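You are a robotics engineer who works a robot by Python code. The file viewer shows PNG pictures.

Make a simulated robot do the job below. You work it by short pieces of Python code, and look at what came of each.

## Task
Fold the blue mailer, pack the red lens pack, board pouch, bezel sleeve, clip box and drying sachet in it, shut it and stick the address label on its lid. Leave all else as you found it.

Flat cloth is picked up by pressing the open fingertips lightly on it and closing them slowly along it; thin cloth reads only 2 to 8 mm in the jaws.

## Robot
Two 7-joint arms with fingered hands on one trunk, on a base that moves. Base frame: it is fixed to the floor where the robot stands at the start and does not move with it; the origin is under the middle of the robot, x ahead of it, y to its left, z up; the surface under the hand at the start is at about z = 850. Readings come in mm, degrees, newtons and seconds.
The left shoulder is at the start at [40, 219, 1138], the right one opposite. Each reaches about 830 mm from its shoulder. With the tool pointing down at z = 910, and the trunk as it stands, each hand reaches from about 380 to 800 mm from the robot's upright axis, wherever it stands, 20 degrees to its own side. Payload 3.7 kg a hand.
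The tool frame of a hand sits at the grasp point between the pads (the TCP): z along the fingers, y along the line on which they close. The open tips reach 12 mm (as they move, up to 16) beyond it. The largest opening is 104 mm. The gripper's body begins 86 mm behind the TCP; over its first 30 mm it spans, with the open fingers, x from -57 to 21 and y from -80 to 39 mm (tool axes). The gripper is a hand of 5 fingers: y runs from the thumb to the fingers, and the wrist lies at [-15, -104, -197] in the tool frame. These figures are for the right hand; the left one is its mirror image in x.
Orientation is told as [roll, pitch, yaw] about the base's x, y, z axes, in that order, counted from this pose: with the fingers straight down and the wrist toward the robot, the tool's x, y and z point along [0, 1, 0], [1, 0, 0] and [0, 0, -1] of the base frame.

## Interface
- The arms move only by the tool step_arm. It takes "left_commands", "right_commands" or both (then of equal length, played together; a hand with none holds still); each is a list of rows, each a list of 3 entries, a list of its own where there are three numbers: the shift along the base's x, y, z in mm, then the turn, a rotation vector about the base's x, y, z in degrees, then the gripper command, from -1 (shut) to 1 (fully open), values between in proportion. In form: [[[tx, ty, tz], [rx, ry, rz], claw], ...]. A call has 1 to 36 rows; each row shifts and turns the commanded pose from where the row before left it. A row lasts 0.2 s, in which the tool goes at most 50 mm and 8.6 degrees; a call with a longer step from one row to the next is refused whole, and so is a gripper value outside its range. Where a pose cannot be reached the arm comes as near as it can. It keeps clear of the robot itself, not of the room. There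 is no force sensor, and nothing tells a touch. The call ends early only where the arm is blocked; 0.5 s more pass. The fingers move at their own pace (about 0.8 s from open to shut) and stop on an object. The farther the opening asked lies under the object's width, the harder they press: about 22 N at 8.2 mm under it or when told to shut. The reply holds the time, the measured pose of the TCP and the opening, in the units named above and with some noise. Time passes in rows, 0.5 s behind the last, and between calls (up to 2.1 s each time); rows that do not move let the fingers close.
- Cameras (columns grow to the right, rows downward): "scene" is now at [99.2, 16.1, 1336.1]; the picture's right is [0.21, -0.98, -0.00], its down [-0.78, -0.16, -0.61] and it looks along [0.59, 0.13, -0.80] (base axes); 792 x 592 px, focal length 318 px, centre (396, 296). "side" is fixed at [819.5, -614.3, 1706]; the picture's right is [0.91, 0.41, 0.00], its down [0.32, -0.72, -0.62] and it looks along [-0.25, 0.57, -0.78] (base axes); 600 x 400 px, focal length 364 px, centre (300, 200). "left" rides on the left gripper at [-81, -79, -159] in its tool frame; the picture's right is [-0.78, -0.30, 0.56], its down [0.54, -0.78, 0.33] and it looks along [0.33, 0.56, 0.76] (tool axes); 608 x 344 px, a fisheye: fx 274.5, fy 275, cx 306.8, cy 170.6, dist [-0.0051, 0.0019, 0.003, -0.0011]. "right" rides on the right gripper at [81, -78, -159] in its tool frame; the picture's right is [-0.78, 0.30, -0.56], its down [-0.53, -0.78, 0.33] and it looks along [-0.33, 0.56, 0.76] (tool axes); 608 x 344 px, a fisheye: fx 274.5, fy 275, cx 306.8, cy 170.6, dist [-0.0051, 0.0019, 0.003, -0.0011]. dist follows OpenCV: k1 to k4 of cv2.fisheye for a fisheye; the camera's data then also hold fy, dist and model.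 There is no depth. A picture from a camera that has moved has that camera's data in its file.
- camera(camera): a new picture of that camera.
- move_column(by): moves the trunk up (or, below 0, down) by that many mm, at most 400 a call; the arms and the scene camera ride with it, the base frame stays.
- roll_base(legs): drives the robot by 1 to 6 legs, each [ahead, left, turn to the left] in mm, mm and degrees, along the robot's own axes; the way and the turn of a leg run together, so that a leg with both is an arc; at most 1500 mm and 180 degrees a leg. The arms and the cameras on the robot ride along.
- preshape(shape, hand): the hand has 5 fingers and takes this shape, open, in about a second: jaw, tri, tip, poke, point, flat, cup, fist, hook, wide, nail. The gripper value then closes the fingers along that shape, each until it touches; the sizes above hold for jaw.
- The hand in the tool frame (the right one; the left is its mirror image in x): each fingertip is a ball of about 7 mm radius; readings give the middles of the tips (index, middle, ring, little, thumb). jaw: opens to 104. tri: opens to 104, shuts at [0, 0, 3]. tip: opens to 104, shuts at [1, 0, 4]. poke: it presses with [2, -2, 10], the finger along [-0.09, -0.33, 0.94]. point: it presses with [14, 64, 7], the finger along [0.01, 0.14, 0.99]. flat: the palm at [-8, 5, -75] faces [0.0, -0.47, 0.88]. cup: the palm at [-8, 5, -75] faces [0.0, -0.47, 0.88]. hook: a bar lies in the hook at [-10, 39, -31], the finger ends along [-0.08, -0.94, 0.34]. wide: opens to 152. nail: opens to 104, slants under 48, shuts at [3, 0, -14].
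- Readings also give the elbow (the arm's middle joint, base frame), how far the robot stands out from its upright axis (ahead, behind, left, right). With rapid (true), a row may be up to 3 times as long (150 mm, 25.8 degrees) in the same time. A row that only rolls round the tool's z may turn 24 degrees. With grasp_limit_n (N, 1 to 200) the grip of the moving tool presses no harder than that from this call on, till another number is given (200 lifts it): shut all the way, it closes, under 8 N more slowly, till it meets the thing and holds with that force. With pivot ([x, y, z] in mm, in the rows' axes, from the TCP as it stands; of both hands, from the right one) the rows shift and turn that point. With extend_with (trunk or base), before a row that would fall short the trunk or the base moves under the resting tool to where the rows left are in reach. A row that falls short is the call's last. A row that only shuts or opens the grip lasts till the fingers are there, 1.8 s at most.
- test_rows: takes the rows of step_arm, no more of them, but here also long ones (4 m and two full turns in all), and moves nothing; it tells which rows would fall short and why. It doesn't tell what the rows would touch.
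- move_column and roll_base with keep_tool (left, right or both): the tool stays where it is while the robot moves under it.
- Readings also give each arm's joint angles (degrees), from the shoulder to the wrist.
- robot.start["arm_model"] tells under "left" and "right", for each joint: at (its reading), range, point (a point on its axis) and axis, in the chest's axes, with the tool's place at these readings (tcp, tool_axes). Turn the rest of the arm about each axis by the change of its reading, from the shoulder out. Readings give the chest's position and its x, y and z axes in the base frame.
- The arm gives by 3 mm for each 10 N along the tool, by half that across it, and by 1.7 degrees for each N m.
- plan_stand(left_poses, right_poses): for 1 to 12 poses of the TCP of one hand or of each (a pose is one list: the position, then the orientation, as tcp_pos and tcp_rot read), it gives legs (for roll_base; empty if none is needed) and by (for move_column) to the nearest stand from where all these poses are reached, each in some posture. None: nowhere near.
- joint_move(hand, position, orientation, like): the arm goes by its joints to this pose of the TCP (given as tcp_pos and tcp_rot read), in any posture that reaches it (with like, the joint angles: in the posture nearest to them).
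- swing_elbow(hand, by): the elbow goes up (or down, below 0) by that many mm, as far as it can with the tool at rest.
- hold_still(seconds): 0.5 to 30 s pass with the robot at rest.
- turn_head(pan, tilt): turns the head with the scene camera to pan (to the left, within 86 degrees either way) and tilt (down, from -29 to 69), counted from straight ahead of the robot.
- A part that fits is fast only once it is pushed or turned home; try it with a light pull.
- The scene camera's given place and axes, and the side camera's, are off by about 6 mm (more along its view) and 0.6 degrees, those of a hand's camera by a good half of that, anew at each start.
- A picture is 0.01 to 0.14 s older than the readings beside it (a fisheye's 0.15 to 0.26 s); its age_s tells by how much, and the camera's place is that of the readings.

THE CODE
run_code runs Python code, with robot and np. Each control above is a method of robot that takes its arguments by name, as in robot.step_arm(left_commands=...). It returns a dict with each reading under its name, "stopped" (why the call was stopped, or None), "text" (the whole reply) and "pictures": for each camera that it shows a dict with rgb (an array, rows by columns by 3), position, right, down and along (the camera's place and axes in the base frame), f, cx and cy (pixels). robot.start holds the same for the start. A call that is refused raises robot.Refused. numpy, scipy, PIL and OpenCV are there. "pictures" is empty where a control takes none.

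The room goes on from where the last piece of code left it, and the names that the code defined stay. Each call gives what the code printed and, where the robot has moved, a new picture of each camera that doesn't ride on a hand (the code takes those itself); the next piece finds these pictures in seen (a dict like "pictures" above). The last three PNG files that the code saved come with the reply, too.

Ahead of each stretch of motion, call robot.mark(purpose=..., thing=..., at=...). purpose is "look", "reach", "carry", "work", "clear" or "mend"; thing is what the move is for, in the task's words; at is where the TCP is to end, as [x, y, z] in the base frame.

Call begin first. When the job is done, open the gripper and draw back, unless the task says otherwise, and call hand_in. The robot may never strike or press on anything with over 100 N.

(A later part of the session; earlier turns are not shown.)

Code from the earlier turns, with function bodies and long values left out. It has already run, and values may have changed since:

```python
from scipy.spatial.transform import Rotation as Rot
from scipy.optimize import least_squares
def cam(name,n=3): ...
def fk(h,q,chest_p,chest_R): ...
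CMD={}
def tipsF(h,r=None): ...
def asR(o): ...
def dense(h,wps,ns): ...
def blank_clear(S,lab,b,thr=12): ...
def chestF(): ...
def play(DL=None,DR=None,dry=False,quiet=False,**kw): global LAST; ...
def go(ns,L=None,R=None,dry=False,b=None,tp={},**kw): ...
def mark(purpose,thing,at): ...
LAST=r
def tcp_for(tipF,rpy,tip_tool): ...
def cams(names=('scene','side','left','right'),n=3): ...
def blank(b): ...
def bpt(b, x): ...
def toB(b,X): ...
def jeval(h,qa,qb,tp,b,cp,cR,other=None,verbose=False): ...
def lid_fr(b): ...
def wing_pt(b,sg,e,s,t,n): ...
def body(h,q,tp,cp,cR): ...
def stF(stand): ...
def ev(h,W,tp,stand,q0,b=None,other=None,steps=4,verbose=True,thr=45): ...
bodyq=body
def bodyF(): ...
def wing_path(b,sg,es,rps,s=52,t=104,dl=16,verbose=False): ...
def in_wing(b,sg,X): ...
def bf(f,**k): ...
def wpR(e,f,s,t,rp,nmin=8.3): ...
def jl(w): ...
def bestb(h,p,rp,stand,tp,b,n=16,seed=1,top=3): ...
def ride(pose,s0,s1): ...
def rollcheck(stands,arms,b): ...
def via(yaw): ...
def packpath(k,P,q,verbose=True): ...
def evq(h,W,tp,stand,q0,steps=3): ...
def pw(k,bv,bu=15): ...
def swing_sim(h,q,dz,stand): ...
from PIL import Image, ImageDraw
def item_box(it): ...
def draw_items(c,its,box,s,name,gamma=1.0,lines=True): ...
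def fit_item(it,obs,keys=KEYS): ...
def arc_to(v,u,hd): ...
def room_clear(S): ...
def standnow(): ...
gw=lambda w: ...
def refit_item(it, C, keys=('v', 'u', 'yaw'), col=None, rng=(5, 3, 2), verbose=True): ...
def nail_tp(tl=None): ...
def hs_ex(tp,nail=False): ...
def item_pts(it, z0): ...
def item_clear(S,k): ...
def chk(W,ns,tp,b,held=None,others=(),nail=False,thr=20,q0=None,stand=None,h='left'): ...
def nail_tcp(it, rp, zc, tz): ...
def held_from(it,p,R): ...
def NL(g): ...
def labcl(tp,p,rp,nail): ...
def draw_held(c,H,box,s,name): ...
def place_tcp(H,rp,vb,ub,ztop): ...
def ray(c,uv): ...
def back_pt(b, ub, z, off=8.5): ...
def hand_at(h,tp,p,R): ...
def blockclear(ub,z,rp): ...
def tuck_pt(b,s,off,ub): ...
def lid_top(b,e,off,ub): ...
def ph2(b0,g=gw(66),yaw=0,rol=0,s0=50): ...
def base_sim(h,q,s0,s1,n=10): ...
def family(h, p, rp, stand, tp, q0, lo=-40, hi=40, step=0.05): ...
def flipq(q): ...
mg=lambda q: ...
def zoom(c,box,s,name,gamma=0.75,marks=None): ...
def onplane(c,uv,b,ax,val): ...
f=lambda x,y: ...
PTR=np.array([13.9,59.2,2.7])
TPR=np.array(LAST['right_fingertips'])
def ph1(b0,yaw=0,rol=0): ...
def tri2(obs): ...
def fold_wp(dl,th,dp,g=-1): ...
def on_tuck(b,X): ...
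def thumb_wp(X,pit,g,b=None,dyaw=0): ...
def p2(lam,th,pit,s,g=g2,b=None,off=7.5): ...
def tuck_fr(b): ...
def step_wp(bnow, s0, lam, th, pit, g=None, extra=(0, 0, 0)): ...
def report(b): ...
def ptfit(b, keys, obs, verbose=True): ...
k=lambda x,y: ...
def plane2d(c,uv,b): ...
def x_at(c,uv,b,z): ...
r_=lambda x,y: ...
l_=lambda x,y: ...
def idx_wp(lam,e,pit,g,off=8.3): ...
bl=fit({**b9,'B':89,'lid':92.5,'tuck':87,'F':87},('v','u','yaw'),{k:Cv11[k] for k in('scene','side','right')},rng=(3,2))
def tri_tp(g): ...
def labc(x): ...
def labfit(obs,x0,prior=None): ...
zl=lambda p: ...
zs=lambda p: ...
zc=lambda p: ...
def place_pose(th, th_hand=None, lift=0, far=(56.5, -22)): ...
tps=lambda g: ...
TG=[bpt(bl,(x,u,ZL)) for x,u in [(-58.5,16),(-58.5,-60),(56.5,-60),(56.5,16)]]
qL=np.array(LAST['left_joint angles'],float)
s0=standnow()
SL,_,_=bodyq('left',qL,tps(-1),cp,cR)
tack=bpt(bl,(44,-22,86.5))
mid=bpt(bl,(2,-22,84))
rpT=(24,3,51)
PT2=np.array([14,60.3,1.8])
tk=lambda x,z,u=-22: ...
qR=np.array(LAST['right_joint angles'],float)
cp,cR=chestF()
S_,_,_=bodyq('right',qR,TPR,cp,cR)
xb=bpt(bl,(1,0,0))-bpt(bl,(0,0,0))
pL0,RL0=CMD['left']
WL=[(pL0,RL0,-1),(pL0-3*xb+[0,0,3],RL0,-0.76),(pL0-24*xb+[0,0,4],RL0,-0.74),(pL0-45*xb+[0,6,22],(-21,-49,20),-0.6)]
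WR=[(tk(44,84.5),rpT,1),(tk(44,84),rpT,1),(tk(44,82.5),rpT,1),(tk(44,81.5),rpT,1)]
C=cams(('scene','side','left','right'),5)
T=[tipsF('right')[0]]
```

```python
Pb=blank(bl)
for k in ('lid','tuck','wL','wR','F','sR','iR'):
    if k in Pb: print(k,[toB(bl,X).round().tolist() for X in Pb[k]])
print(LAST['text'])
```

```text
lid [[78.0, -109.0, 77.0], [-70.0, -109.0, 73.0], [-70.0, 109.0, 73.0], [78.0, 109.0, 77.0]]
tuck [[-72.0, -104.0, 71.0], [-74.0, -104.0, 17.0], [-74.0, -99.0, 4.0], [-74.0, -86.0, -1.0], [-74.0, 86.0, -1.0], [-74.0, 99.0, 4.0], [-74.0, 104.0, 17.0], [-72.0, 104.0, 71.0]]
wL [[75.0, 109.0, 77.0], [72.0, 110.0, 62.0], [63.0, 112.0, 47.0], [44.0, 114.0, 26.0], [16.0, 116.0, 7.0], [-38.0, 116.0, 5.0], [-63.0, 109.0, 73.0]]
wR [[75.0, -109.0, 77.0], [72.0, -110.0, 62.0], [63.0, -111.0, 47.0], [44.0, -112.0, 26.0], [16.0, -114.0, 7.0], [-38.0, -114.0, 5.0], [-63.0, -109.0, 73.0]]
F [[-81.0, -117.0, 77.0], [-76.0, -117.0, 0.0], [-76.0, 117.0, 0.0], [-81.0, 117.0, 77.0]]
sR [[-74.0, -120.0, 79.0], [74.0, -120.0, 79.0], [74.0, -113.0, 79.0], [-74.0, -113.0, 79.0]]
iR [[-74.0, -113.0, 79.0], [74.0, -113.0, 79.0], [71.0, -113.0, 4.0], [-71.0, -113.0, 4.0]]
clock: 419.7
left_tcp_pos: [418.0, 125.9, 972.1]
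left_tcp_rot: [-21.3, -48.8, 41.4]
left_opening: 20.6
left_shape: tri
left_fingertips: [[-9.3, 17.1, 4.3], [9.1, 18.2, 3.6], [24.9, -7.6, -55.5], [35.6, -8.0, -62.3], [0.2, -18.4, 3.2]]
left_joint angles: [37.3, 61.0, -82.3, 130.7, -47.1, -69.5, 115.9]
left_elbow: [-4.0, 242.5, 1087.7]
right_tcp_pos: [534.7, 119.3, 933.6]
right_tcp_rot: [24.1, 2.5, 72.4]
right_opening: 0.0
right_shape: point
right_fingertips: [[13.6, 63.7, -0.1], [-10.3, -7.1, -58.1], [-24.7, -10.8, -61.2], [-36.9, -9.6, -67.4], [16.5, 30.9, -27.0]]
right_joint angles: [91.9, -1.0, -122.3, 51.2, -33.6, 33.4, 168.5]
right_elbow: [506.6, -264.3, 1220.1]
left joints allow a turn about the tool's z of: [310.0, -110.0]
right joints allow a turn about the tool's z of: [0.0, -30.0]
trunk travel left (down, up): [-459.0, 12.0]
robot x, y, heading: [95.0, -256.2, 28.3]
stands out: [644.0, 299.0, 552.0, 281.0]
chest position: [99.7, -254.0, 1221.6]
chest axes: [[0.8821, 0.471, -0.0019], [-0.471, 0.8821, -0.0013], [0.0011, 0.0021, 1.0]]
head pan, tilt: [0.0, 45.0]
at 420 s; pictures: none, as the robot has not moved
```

```python
def tk2(x,z,rp,u=-24): return (tcp_for(bpt(bl,(x,u,z)),rp,PT2),rp,1)
rp2=(24,2,52); rp3=(24,1,53)
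WR=[(tk(44,78.5),rpT,1),(tk(44,78.5),rpT,1),(tk(36,94),rpT,1),tk2(4,93,rp2),tk2(-1,77.5,rp2),tk2(-1,77.5,rp2)]
nsR=[2,2,2,2,3,3]
pL0,RL0=CMD['left']
WLb=[(pL0+[-25,12,35],(-19,-44,18),-0.2),([45,10,1060],(-15,-32,12),1)]
qRe=chk(WR+[tk2(-8,93,rp2),tk2(-37,92,rp3),tk2(-42,76.5,rp3)],nsR+[2,2,3],TPR,bl,thr=40,h='right')
qLe=chk(WLb,[5,9],tps,bl,thr=40)
cp,cR=chestF(); SL,_,_=bodyq('left',qLe,tps(1),cp,cR); S_,_,_=bodyq('right',qRe,TPR,cp,cR)
print('between',(np.linalg.norm(S_[:,None,:3]-SL[None,:,:3],axis=2)-S_[:,None,3]-SL[None,:,3]).min())
go(nsR+[2,2,3],R=WR+[tk2(-8,93,rp2),tk2(-37,92,rp3),tk2(-42,76.5,rp3)],dry=True) if False else None
DR=dense('right',WR+[tk2(-8,93,rp2),tk2(-37,92,rp3),tk2(-42,76.5,rp3)],nsR+[2,2,3]); DL=dense('left',WLb+[WLb[-1]],[5,9,7])
play(DL,DR,dry=True)
```

```text
[ 199 -100  929] [24  3 51] q [  91   -1 -122   50  -34   34  168] elb [  34 -439 1218] step [2 0] {'board': 37, 'B': (16, 'f3'), 'lid': (-7, 'f0'), 'eBR': (25, 'f3'), 'wR': (20, 'f3'), 'oR': (25, 'f3'), 'sR': (20, 'f3'), 'iR': (20, 'f3')}
  [ 199 -100  929] [24  3 51] q [  91   -1 -122   50  -34   34  168] elb [  34 -439 1218] step [0 0] {'board': 37, 'B': (16, 'f3'), 'lid': (-7, 'f0'), 'eBR': (25, 'f3'), 'wR': (20, 'f3'), 'oR': (25, 'f3'), 'sR': (20, 'f3'), 'iR': (20, 'f3')}
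  [ 191 -100  945] [24  3 51] q [  95   -1 -126   55  -30   32  169] elb [  34 -443 1240] step [10  0] {'board': 46, 'B': (24, 'f3'), 'lid': (1, 'f0'), 'eBR': (32, 'f3'), 'wR': (26, 'f3'), 'oR': (31, 'f3'), 'sR': (26, 'f3'), 'iR': (26, 'f3')}
  [ 160 -106  943] [24  2 52] q [  99    2 -129   67  -28   24  170] elb [  34 -457 1262] step [16  1] {'B': (39, 'f3'), 'lid': (9, 'f0'), 'eBR': (38, 'f3'), 'wR': (32, 'f3'), 'oR': (34, 'f3'), 'sR': (31, 'f3'), 'iR': (31, 'f3')}
  [ 155 -107  927] [24  2 52] q [  98    2 -130   68  -29   22  170] elb [  35 -457 1253] step [7 0] {'board': 59, 'lid': (-7, 'f0'), 'eBR': (25, 'f3'), 'wR': (18, 'f3'), 'oR': (22, 'f3'), 'sR': (18, 'f3'), 'iR': (18, 'f3'), 'eFR': (39, 'f4')}
  [ 155 -107  927] [24  2 52] q [  98    2 -130   68  -29   22  170] elb [  35 -457 1253] step [0 0] {'board': 59, 'lid': (-7, 'f0'), 'eFR': (39, 'f4'), 'eBR': (25, 'f3'), 'wR': (18, 'f3'), 'oR': (22, 'f3'), 'sR': (18, 'f3'), 'iR': (18, 'f3')}
  [ 148 -107  943] [24  2 52] q [ 101    2 -131   71  -26   21  170] elb [  33 -459 1272] step [9 0] {'board': 63, 'lid': (1, 'f0'), 'eBR': (31, 'f3'), 'wR': (25, 'f3'), 'oR': (28, 'f3'), 'sR': (24, 'f3'), 'iR': (24, 'f3')}
  [ 120 -111  941] [24  1 53] q [ 104    3 -133   79  -25   14  170] elb [  31 -465 1286] step [15  1] {'board': 54, 'lid': (9, 'f0'), 'wR': (32, 'f3'), 'oR': (33, 'f3'), 'sR': (30, 'f3'), 'iR': (30, 'f3'), 'F': (36, 'f0'), 'tuck': (31, 'f0')}
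  [ 115 -111  925] [24  1 53] q [ 102    3 -134   80  -26   13  170] elb [  33 -463 1277] step [7 0] {'board': 45, 'F': (26, 'f4'), 'lid': (-7, 'f0'), 'tuck': (21, 'f0'), 'eFR': (27, 'f3'), 'wR': (18, 'f3'), 'oR': (21, 'f3'), 'sR': (17, 'f3'), 'iR': (17, 'f3'), 'eBR': (37, 'f3')}
  [  68  -39 1008] [-19 -44  18] q [ 41  69 -80 141 -35 -69 110] elb [-275  232 1124] step [10  1] {'F': (35, 'f4')}
  [  45   10 1060] [-15 -32  12] q [ 55  89 -72 144   3 -51  99] elb [-345  252 1213] step [9 1] {'ERR': -30}
between 149.16720183375674
 max step {'left_commands': (11, np.float64(1.4)), 'right_commands': (16, np.float64(0.7))}
 test: ['left hand would fall short: row 8, 9, 10, 11, 12, 14 (row 8: joint 4 at its end (1 is at the shoulder); short by 11.0 mm and 1.0 degrees; the last pose is in reach with the trunk moved by -200.0 mm; with extend_with the robot looks for a place from which the rows are in reach)']
at 420 s; pictures: scene, side
```

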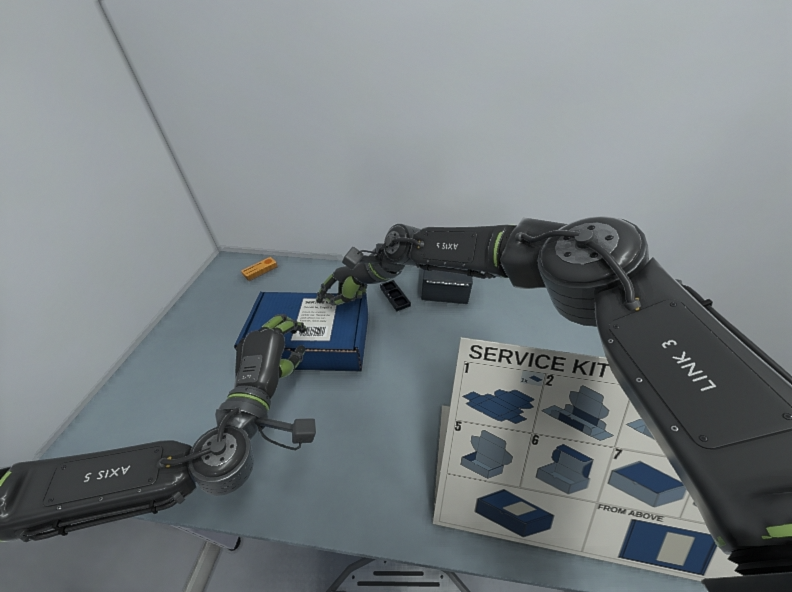

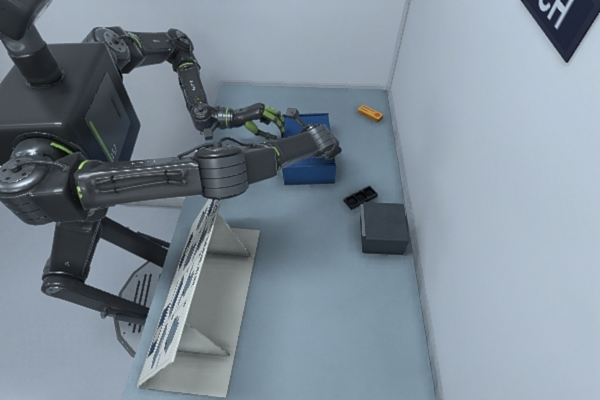

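```python
cp,cR=chestF(); qR=np.array(LAST['right_joint angles'],float)
def ik_fix(h,q0,p,R,j,val):
    idx=[i for i in range(7) if i!=j]
    def rs(x):
        q=np.array(q0,float); q[idx]=x; q[j]=val; p1,R1,_,_=fk(h,q,cp,cR); return np.r_[p1-p,200*Rot.from_matrix(R1@R.T).as_rotvec()]
    s=least_squares(rs,np.array(q0)[idx]); q=np.array(q0,float); q[idx]=s.x; q[j]=val; return q,np.abs(s.fun).max()
for x,z in ((-1,77.5),(-40,76.5)):
  for rp in (rp2,(24,0,55),(28,3,53),(30,0,58)):
    for j3 in (-122,-128):
        w=tk2(x,z,rp); q,e=ik_fix('right',qR,w[0],asR(rp),2,j3); S_,lab,pts=bodyq('right',q,TPR,cp,cR)
        print(x,rp,q.round().astype(int),round(e,1),'board',round(room_clear(S_)['board']),{k:v for k,v in blank_clear(S_[[i for i,l in enumerate(lab) if l!='f0']],[l for l in lab if l!='f0'],bl,14).items()})
for W in ([(pL0+[-8,30,35],(-19,-44,16),-0.2),([65,110,1045],(-15,-32,8),1)],[(pL0+[-8,30,35],(-19,-44,16),-0.2),([85,90,1050],(-10,-30,10),1)]):
    chk(W,[4,8],tps,bl,thr=60)
```

```text
-1 (24, 2, 52) [  94    4 -122   68  -46   25  180] 0.0 board 52 {'lid': (11, 'f2')}
-1 (24, 2, 52) [  97    2 -128   68  -33   22  173] 0.0 board 58 {'lid': (11, 'f2')}
-1 (24, 0, 55) [  93    5 -122   66  -39   25  170] 0.0 board 48 {'lid': (10, 'f2')}
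-1 (24, 0, 55) [  96    3 -128   66  -26   23  162] 0.0 board 56 {'lid': (10, 'f2')}
-1 (28, 3, 53) [  93    4 -122   63  -34   29  170] 0.0 board 46 {'lid': (8, 'f2')}
-1 (28, 3, 53) [  95    2 -128   63  -22   27  163] 0.0 board 56 {'lid': (8, 'f2')}
-1 (30, 0, 58) [  90    4 -122   58  -22   33  153] 0.0 board 33 {'lid': (4, 'f2'), 'wR': (12, 'f3'), 'sR': (11, 'f3'), 'iR': (11, 'f3')}
-1 (30, 0, 58) [  93    2 -128   58  -11   32  147] 0.0 board 46 {'lid': (4, 'f2'), 'wR': (12, 'f3'), 'sR': (11, 'f3'), 'iR': (11, 'f3')}
-40 (24, 2, 52) [  96    7 -122   79  -62   20  198] 0.0 board 42 {'lid': (11, 'f2')}
-40 (24, 2, 52) [  99    5 -128   79  -49   16  190] 0.0 board 44 {'lid': (11, 'f2')}
-40 (24, 0, 55) [  95    8 -122   78  -54   19  186] 0.0 board 42 {'lid': (10, 'f2')}
-40 (24, 0, 55) [  98    6 -128   78  -39   16  176] 0.0 board 46 {'lid': (10, 'f2')}
-40 (28, 3, 53) [  95    8 -122   76  -47   22  184] 0.0 board 44 {'lid': (8, 'f2'), 'sR': (13, 'f3'), 'iR': (13, 'f3')}
-40 (28, 3, 53) [  98    5 -128   76  -32   19  174] 0.0 board 49 {'lid': (8, 'f2'), 'sR': (13, 'f3'), 'iR': (13, 'f3')}
-40 (30, 0, 58) [  92    8 -122   71  -29   25  161] 0.0 board 42 {'lid': (4, 'f2'), 'wR': (12, 'f3'), 'sR': (11, 'f3'), 'iR': (11, 'f3')}
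-40 (30, 0, 58) [  95    6 -128   71  -15   23  152] 0.0 board 49 {'lid': (4, 'f2'), 'wR': (12, 'f3'), 'sR': (11, 'f3'), 'iR': (11, 'f3')}
  [  85  -21 1008] [-19 -44  16] q [ 43  72 -79 137 -33 -60 114] elb [-284  238 1140] step [12  1] {'F': (35, 'f4'), 'lid': (44, 'f4'), 'tuck': (45, 'f4'), 'Lwall': 79}
  [  65  110 1045] [-15 -32   8] q [ 51  99 -71 128  -4 -19 106] elb [-388  246 1247] step [22  2] {'Lwall': 66}
  [  85  -21 1008] [-19 -44  16] q [ 43  72 -79 137 -33 -60 114] elb [-284  238 1140] step [12  1] {'F': (35, 'f4'), 'lid': (45, 'f4'), 'tuck': (45, 'f4'), 'Lwall': 79}
  [  85   90 1050] [-10 -30  10] q [ 58  92 -72 132  15 -36  86] elb [-355  251 1221] step [18  2] {'Lwall': 65}
at 420 s; pictures: none, as the robot has not moved
```

```python
rp2=(24,0,55); rp3=(24,-2,58)
WR=[(tk(44,78.5),rpT,1),(tk(44,78.5),rpT,1),(tk(39,94),rpT,1),tk2(2,93,rp2),tk2(-2,77.5,rp2),tk2(-2,77.5,rp2)]
nsR=[2,1,2,3,3,2]
WLb=[(pL0+[-8,30,35],(-19,-44,16),-0.2),([80,95,1050],(-10,-30,10),1)]
DR=dense('right',WR,nsR); DL=dense('left',WLb,[4,9])
play(DL,DR,dry=True)
mark('work','address label',WR[-1][0])
play(DL,DR)
print([toB(bl,X).round(1) for X in tipsF('right')[:1]], LAST['right_fingertips'][0])
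cp,cR=chestF(); S_,_,_=bodyq('right',np.array(LAST['right_joint angles'],float),TPR,cp,cR); print(round(room_clear(S_)['board']))
C=cams(('scene','side','left','right'),5)
T=[tipsF('right')[0]]
zoom(C['left'],(0,0,608,344),2,'c.png',gamma=0.8,marks=TG+T)
zoom(C['scene'],(220,250,400,380),6,'a.png',marks=TG+T)
zoom(C['right'],(100,30,420,344),3.2,'b.png',marks=TG+T)
```

```text
max step {'left_commands': (16, np.float64(1.7)), 'right_commands': (15, np.float64(1.7))}
 test: ['every row is in reach']
t=423.5 stopped=None
 left: F [  79.1   95.3 1049.3] rpy [-10.  -30.   10.1] open 97.7 tri elb [-366.  249. 1229.] q [ 54  94 -68 132  13 -35  88]
 right: F [ 158.3 -107.5  928. ] rpy [24.2 -1.1 55. ] open 0.0 point elb [  39. -473. 1233.] q [  94    5 -123   67  -36   23  168]
 robot F [-347. -288.] hd 7.0 chest z 1222.0
 left joints allow a turn about the tool's z of: [20.0, -110.0]
 right joints allow a turn about the tool's z of: [10.0, -40.0]
 dev {'left': [-0.9, 0.3, -0.7], 'right': [1.1, 0.5, 3.0]}
[array([  2.2, -21.9,  83.4])] [13.6, 63.7, -0.1]
52
at 427 s; pictures: scene, side, c.png, a.png, b.png
```

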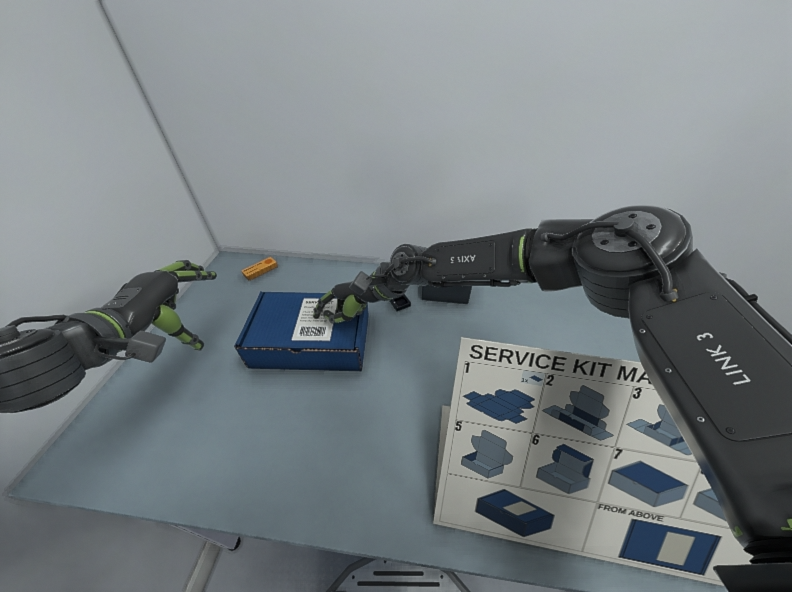

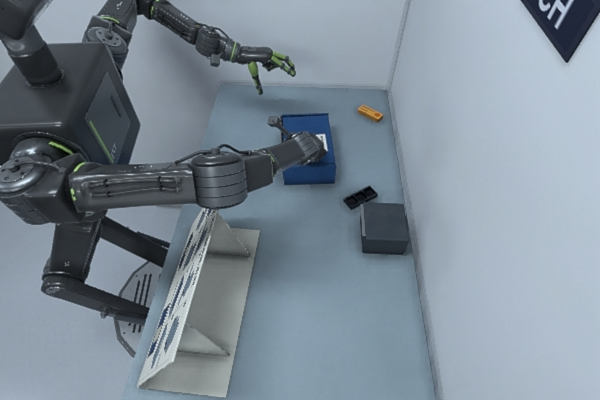

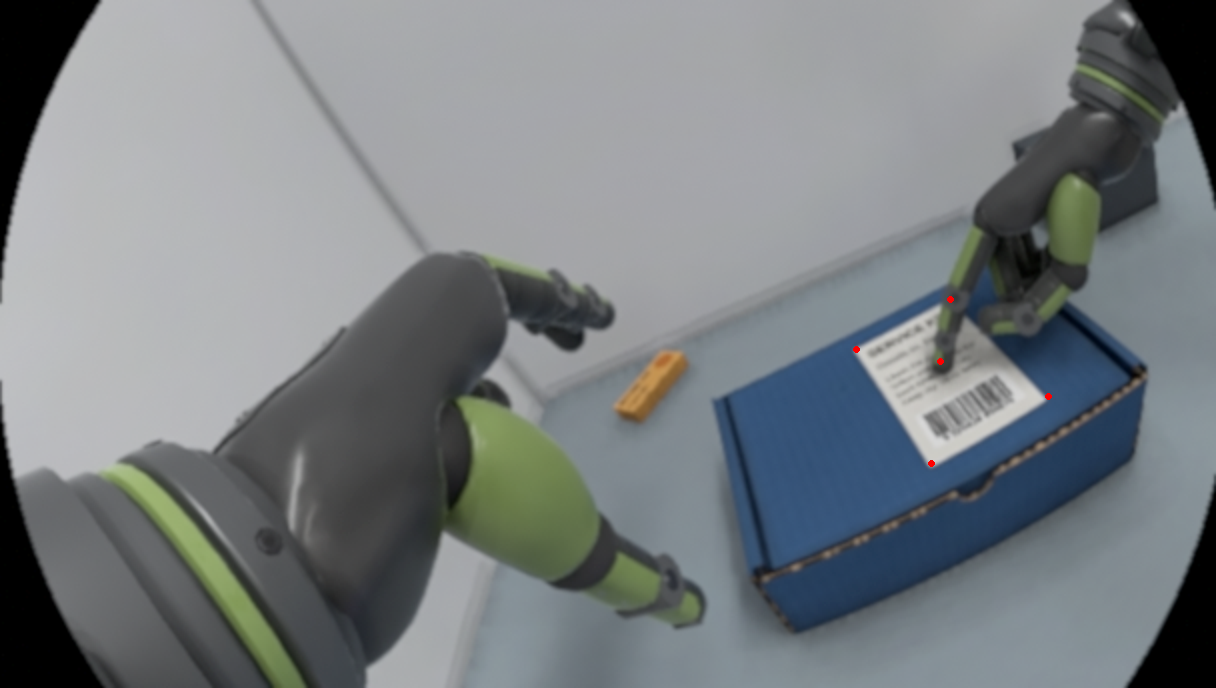

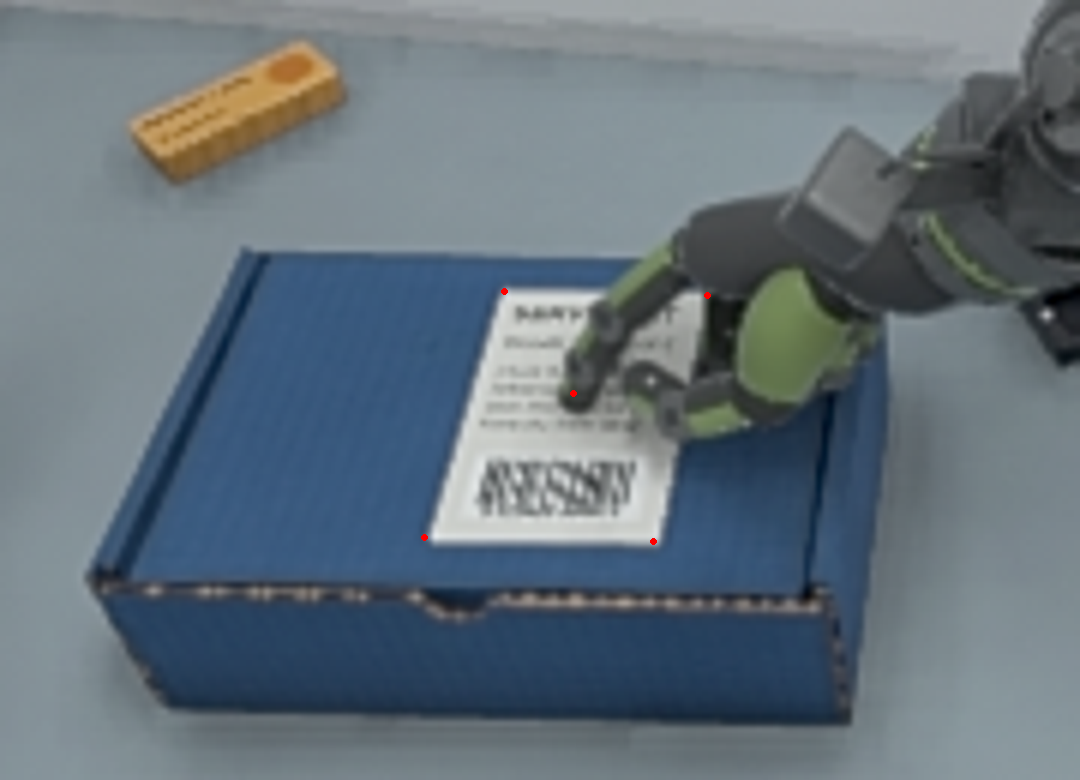

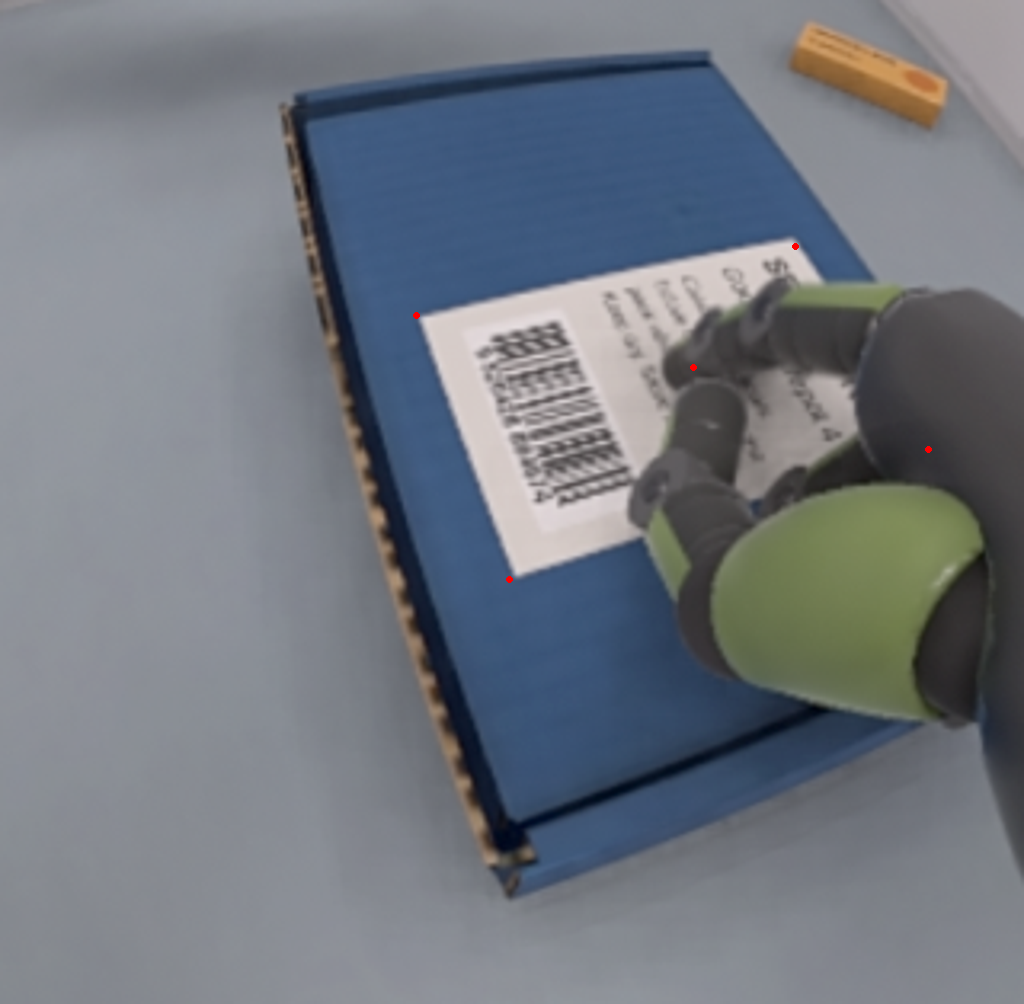

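```python
WR=[tk2(-2,75.5,rp2),tk2(-6,94,rp2),tk2(-39,92,rp3),tk2(-44,76,rp3),tk2(-44,76,rp3)]
nsR=[2,2,3,3,2]
WO=[tk2(-42,120,rp3,-30),([190,-190,1070],(18,-12,55),1),([220,-270,1135],(14,-20,52),1)]
chk(WR+WO,nsR+[3,5,5],TPR,bl,thr=10,h='right')
play(None,dense('right',WR+WO,nsR+[3,5,5]),dry=True)
mark('work','address label',WR[-1][0])
go(nsR,R=WR)
print([toB(bl,X).round(1) for X in tipsF('right')[:1]])
C1=cams(('left','right'),3)
zoom(C1['left'],(330,100,608,330),4,'c.png',gamma=0.8,marks=TG)
```

```text
[ 157 -108  923] [24  0 55] q [  93    4 -123   66  -36   25  168] elb [  36 -470 1230] step [2 0] {'lid': (-8, 'f0')}
  [ 153 -108  941] [24  0 55] q [  97    5 -125   68  -33   24  168] elb [  36 -472 1250] step [10  0] {'lid': (1, 'f0')}
  [ 123 -113  937] [24 -2 58] q [  97    7 -125   77  -36   19  168] elb [  36 -488 1253] step [13  1] {'lid': (9, 'f0')}
  [ 118 -113  921] [24 -2 58] q [  96    7 -125   77  -37   17  168] elb [  37 -487 1243] step [7 0] {'lid': (-7, 'f0')}
  [ 118 -113  921] [24 -2 58] q [  96    7 -125   77  -37   17  168] elb [  37 -487 1243] step [0 0] {'lid': (-7, 'f0')}
  [ 121 -119  965] [24 -2 58] q [ 102    9 -126   80  -33   19  168] elb [  33 -495 1278] step [19  0] {'lid': (0, 'f0')}
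  [ 190 -190 1070] [ 18 -12  55] q [ 110   24 -120   85  -41   23  168] elb [  14 -580 1314] step [34  2] {}
  [ 220 -270 1135] [ 14 -20  52] q [ 113   39 -114   91  -47   25  167] elb [ -20 -657 1317] step [23  2] {}
 max step {'right_commands': (34, np.float64(2.4))}
 test: ['every row is in reach']
t=431.8 stopped=None
 left: F [  79.1   95.1 1049.1] rpy [-10.2 -30.   10.1] open 97.7 tri elb [-366.  247. 1229.] q [ 54  94 -68 132  13 -34  88]
 right: F [ 119.2 -112.6  924.2] rpy [24.  -2.8 57.8] open 0.0 point elb [  37. -492. 1246.] q [  96    8 -126   78  -37   16  168]
 robot F [-347. -288.] hd 7.0 chest z 1222.0
 right joints allow a turn about the tool's z of: [20.0, -60.0]
 dev {'left': [-0.9, 0.1, -0.9], 'right': [0.8, 0.9, 2.9]}
[array([-40.8, -21.2,  82.3])]
at 433 s; pictures: scene, side, c.png
```

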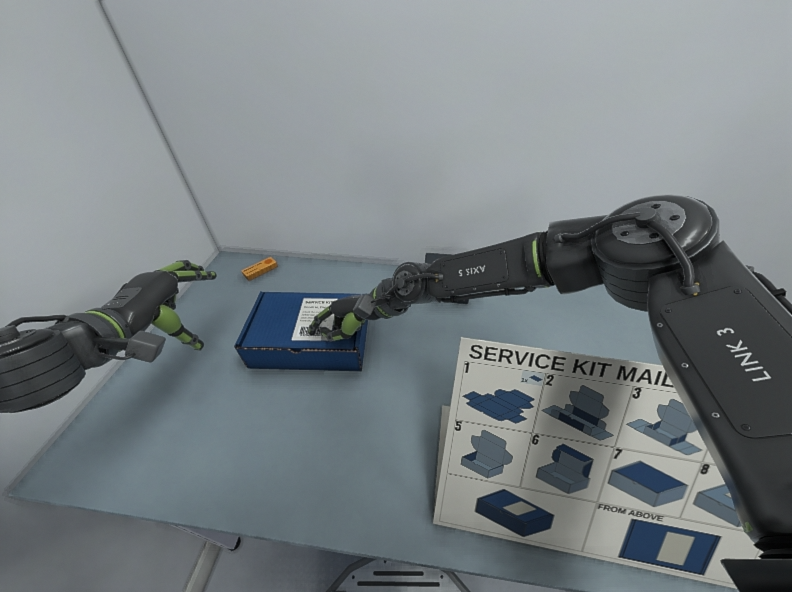

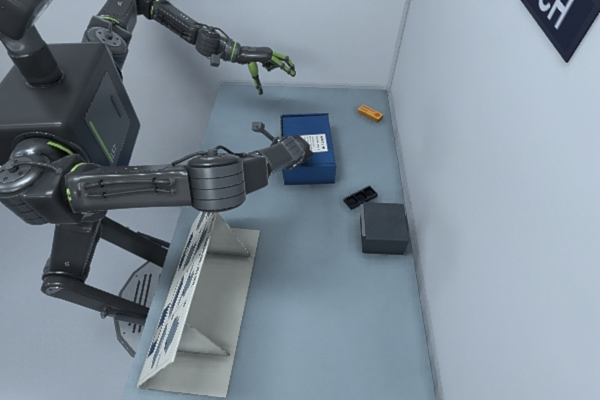

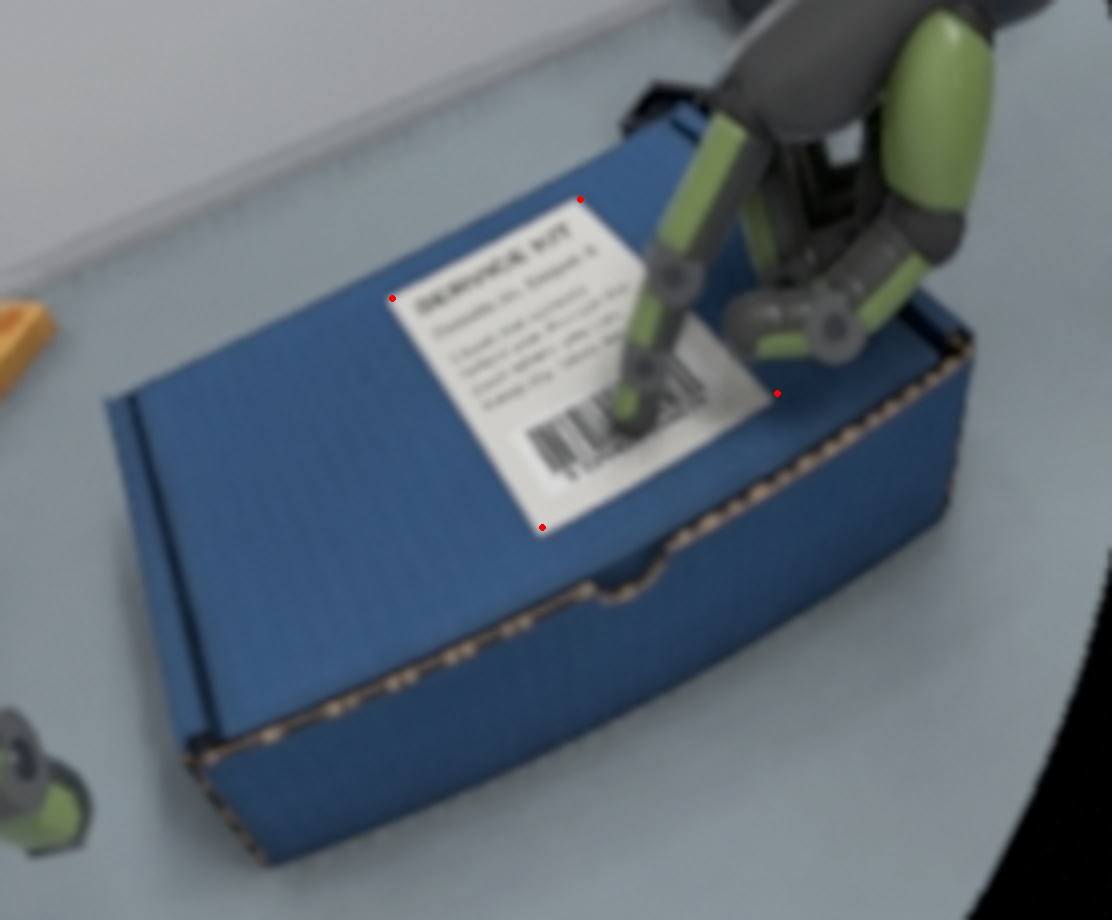

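```python
Cb=cams(('left',),5)
WS=[tk2(-44,79,rp3,-27),tk2(-44,79,rp3,-46)]
WO=[tk2(-40,112,rp3,-52),([190,-200,1070],(18,-12,55),1),([220,-270,1135],(14,-20,52),1)]
chk(WS+WO,[1,4,3,5,5],TPR,bl,thr=10,h='right')
mark('work','address label',WS[-1][0])
go([1,4],R=WS)
print([toB(bl,X).round(1) for X in tipsF('right')[:1]])
mark('clear','address label',WO[-1][0])
go([3,5,5],R=WO)
C=cams(('scene','side','left','right'),5)
zoom(C['left'],(330,100,608,330),4,'c.png',gamma=0.8,marks=TG)
zoom(C['scene'],(220,250,400,380),6,'a.png',marks=TG)
zoom(C['right'],(0,0,608,344),2,'b.png')
```

```text
[ 119 -116  924] [24 -2 58] q [  96    8 -126   78  -37   17  168] elb [  37 -490 1246] step [4 0] {'lid': (-4, 'f0')}
  [ 121 -135  924] [24 -2 58] q [  96   11 -125   80  -39   18  168] elb [  37 -508 1245] step [5 0] {'lid': (-4, 'f0'), 'sR': (10, 'f2'), 'iR': (10, 'f2')}
  [ 125 -141  957] [24 -2 58] q [ 101   12 -125   82  -36   20  168] elb [  34 -516 1269] step [15  0] {'lid': (1, 'f0')}
  [ 190 -200 1070] [ 18 -12  55] q [ 110   26 -119   86  -41   23  167] elb [  12 -590 1312] step [34  2] {}
  [ 220 -270 1135] [ 14 -20  52] q [ 113   39 -115   91  -47   25  167] elb [ -20 -657 1317] step [22  2] {}
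t=437.0 stopped=None
 left: F [  79.1   95.2 1049.3] rpy [-10.2 -30.   10.1] open 97.7 tri elb [-366.  247. 1229.] q [ 54  94 -68 132  13 -35  88]
 right: F [ 120.1 -133.2  925.2] rpy [23.9 -2.5 58.1] open 0.0 point elb [  38. -510. 1251.] q [  97   11 -126   81  -37   17  166]
 robot F [-347. -288.] hd 7.0 chest z 1222.0
 right joints allow a turn about the tool's z of: [20.0, -70.0]
 dev {'left': [-0.9, 0.2, -0.7], 'right': [-0.6, 2.1, 0.9]}
[array([-43.3, -43.4,  80.7])]
t=440.2 stopped=None
 left: F [  79.4   95.6 1049. ] rpy [-10.2 -30.   10.1] open 97.7 tri elb [-365.  247. 1226.] q [ 54  94 -68 132  14 -34  88]
 right: F [ 219.4 -269.  1135.9] rpy [ 14.  -19.6  52.3] open 95.7 point elb [ -28. -646. 1351.] q [ 121   36 -126   92  -27   21  152]
 robot F [-347. -288.] hd 7.0 chest z 1220.8
 right joints allow a turn about the tool's z of: [20.0, -90.0]
 dev {'left': [-0.6, 0.6, -1.0], 'right': [-0.6, 1.0, 0.9]}
at 444 s; pictures: scene, side, c.png, a.png, b.png
```

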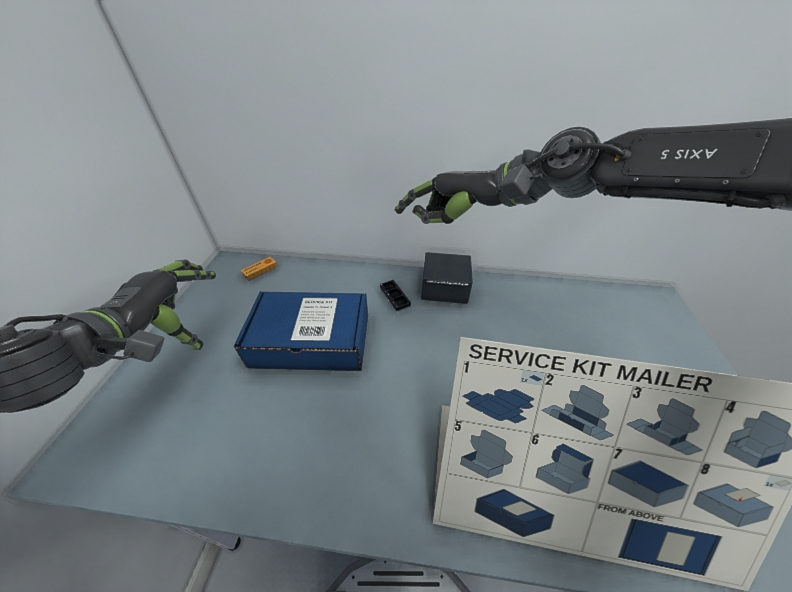

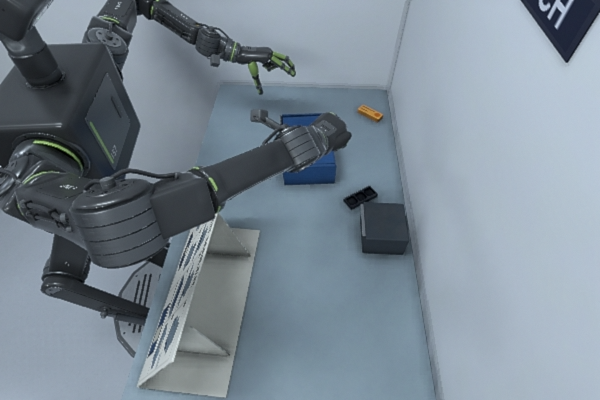

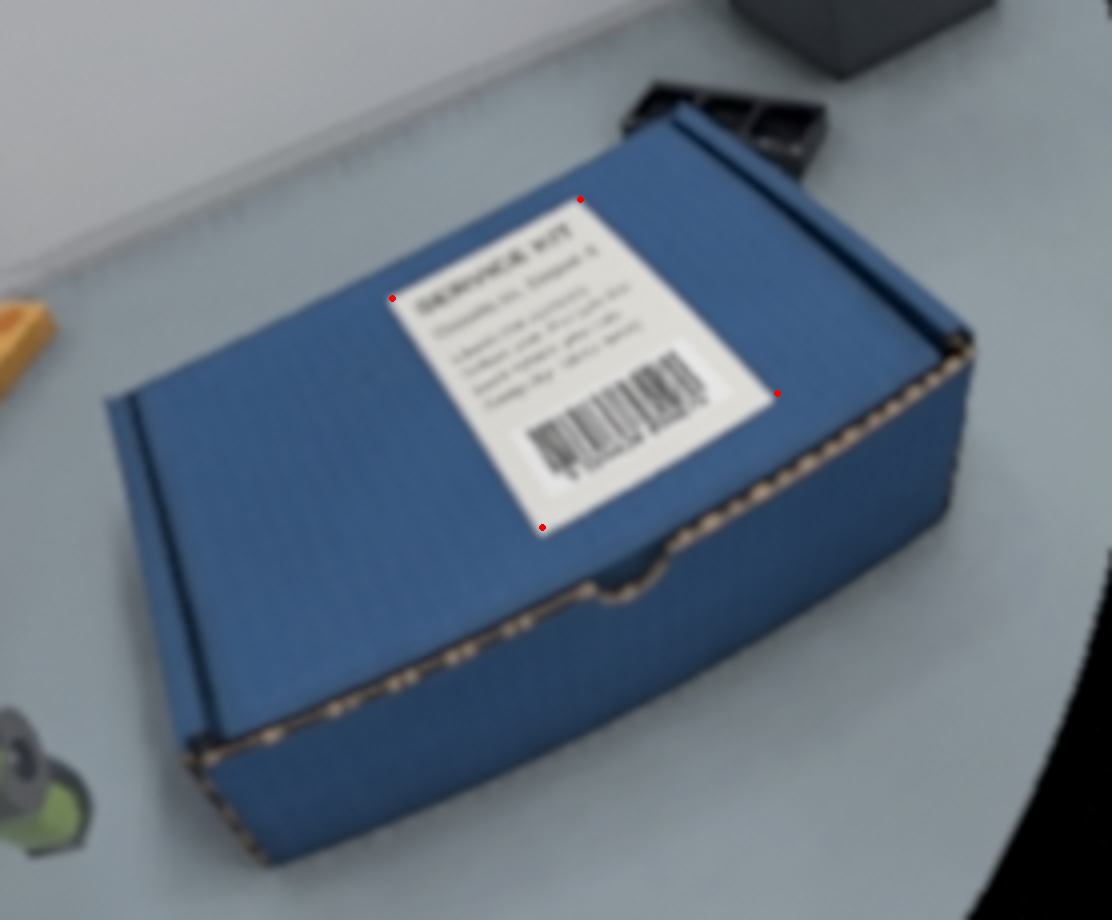

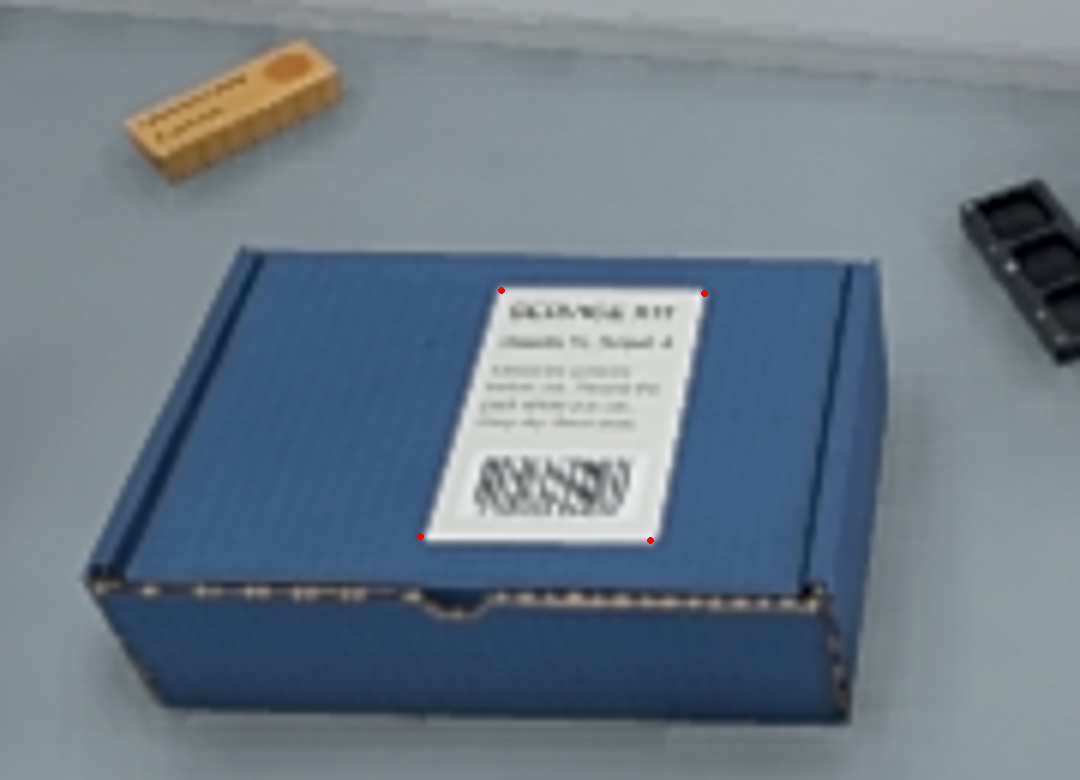

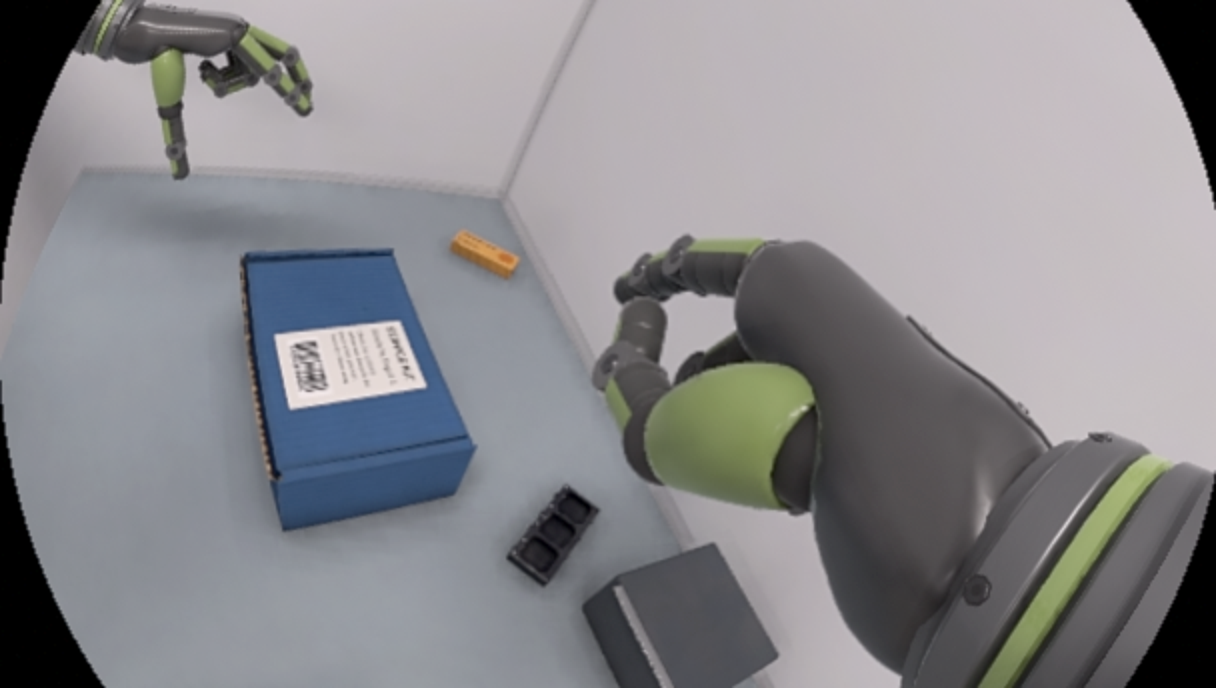

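```python
a=Image.fromarray(np.array(robot.start['pictures']['side']['rgb']).astype(np.uint8)).crop((120,60,440,400)).resize((800,850),Image.BICUBIC)
b_=Image.fromarray(cam('side',3)['rgb'].astype(np.uint8)).crop((120,60,440,400)).resize((800,850),Image.BICUBIC)
im=Image.new('RGB',(1600,850)); im.paste(a,(0,0)); im.paste(b_,(800,0)); im.save('a.png')
```

```text
at 446 s; pictures: a.png
```

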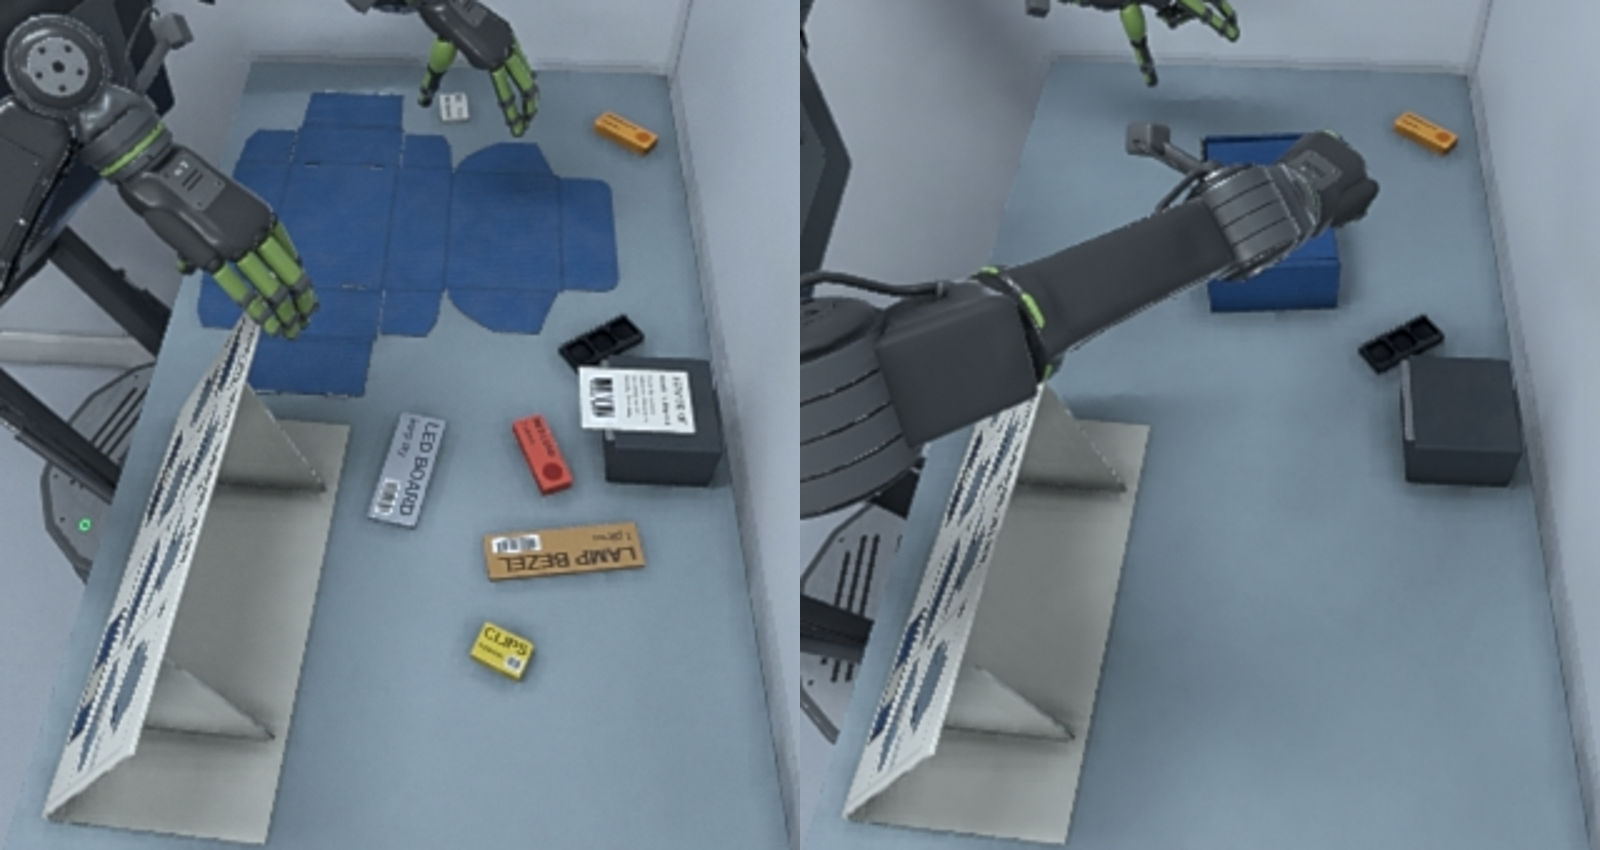

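Request:
hand_in()

```text
Handed in.
```

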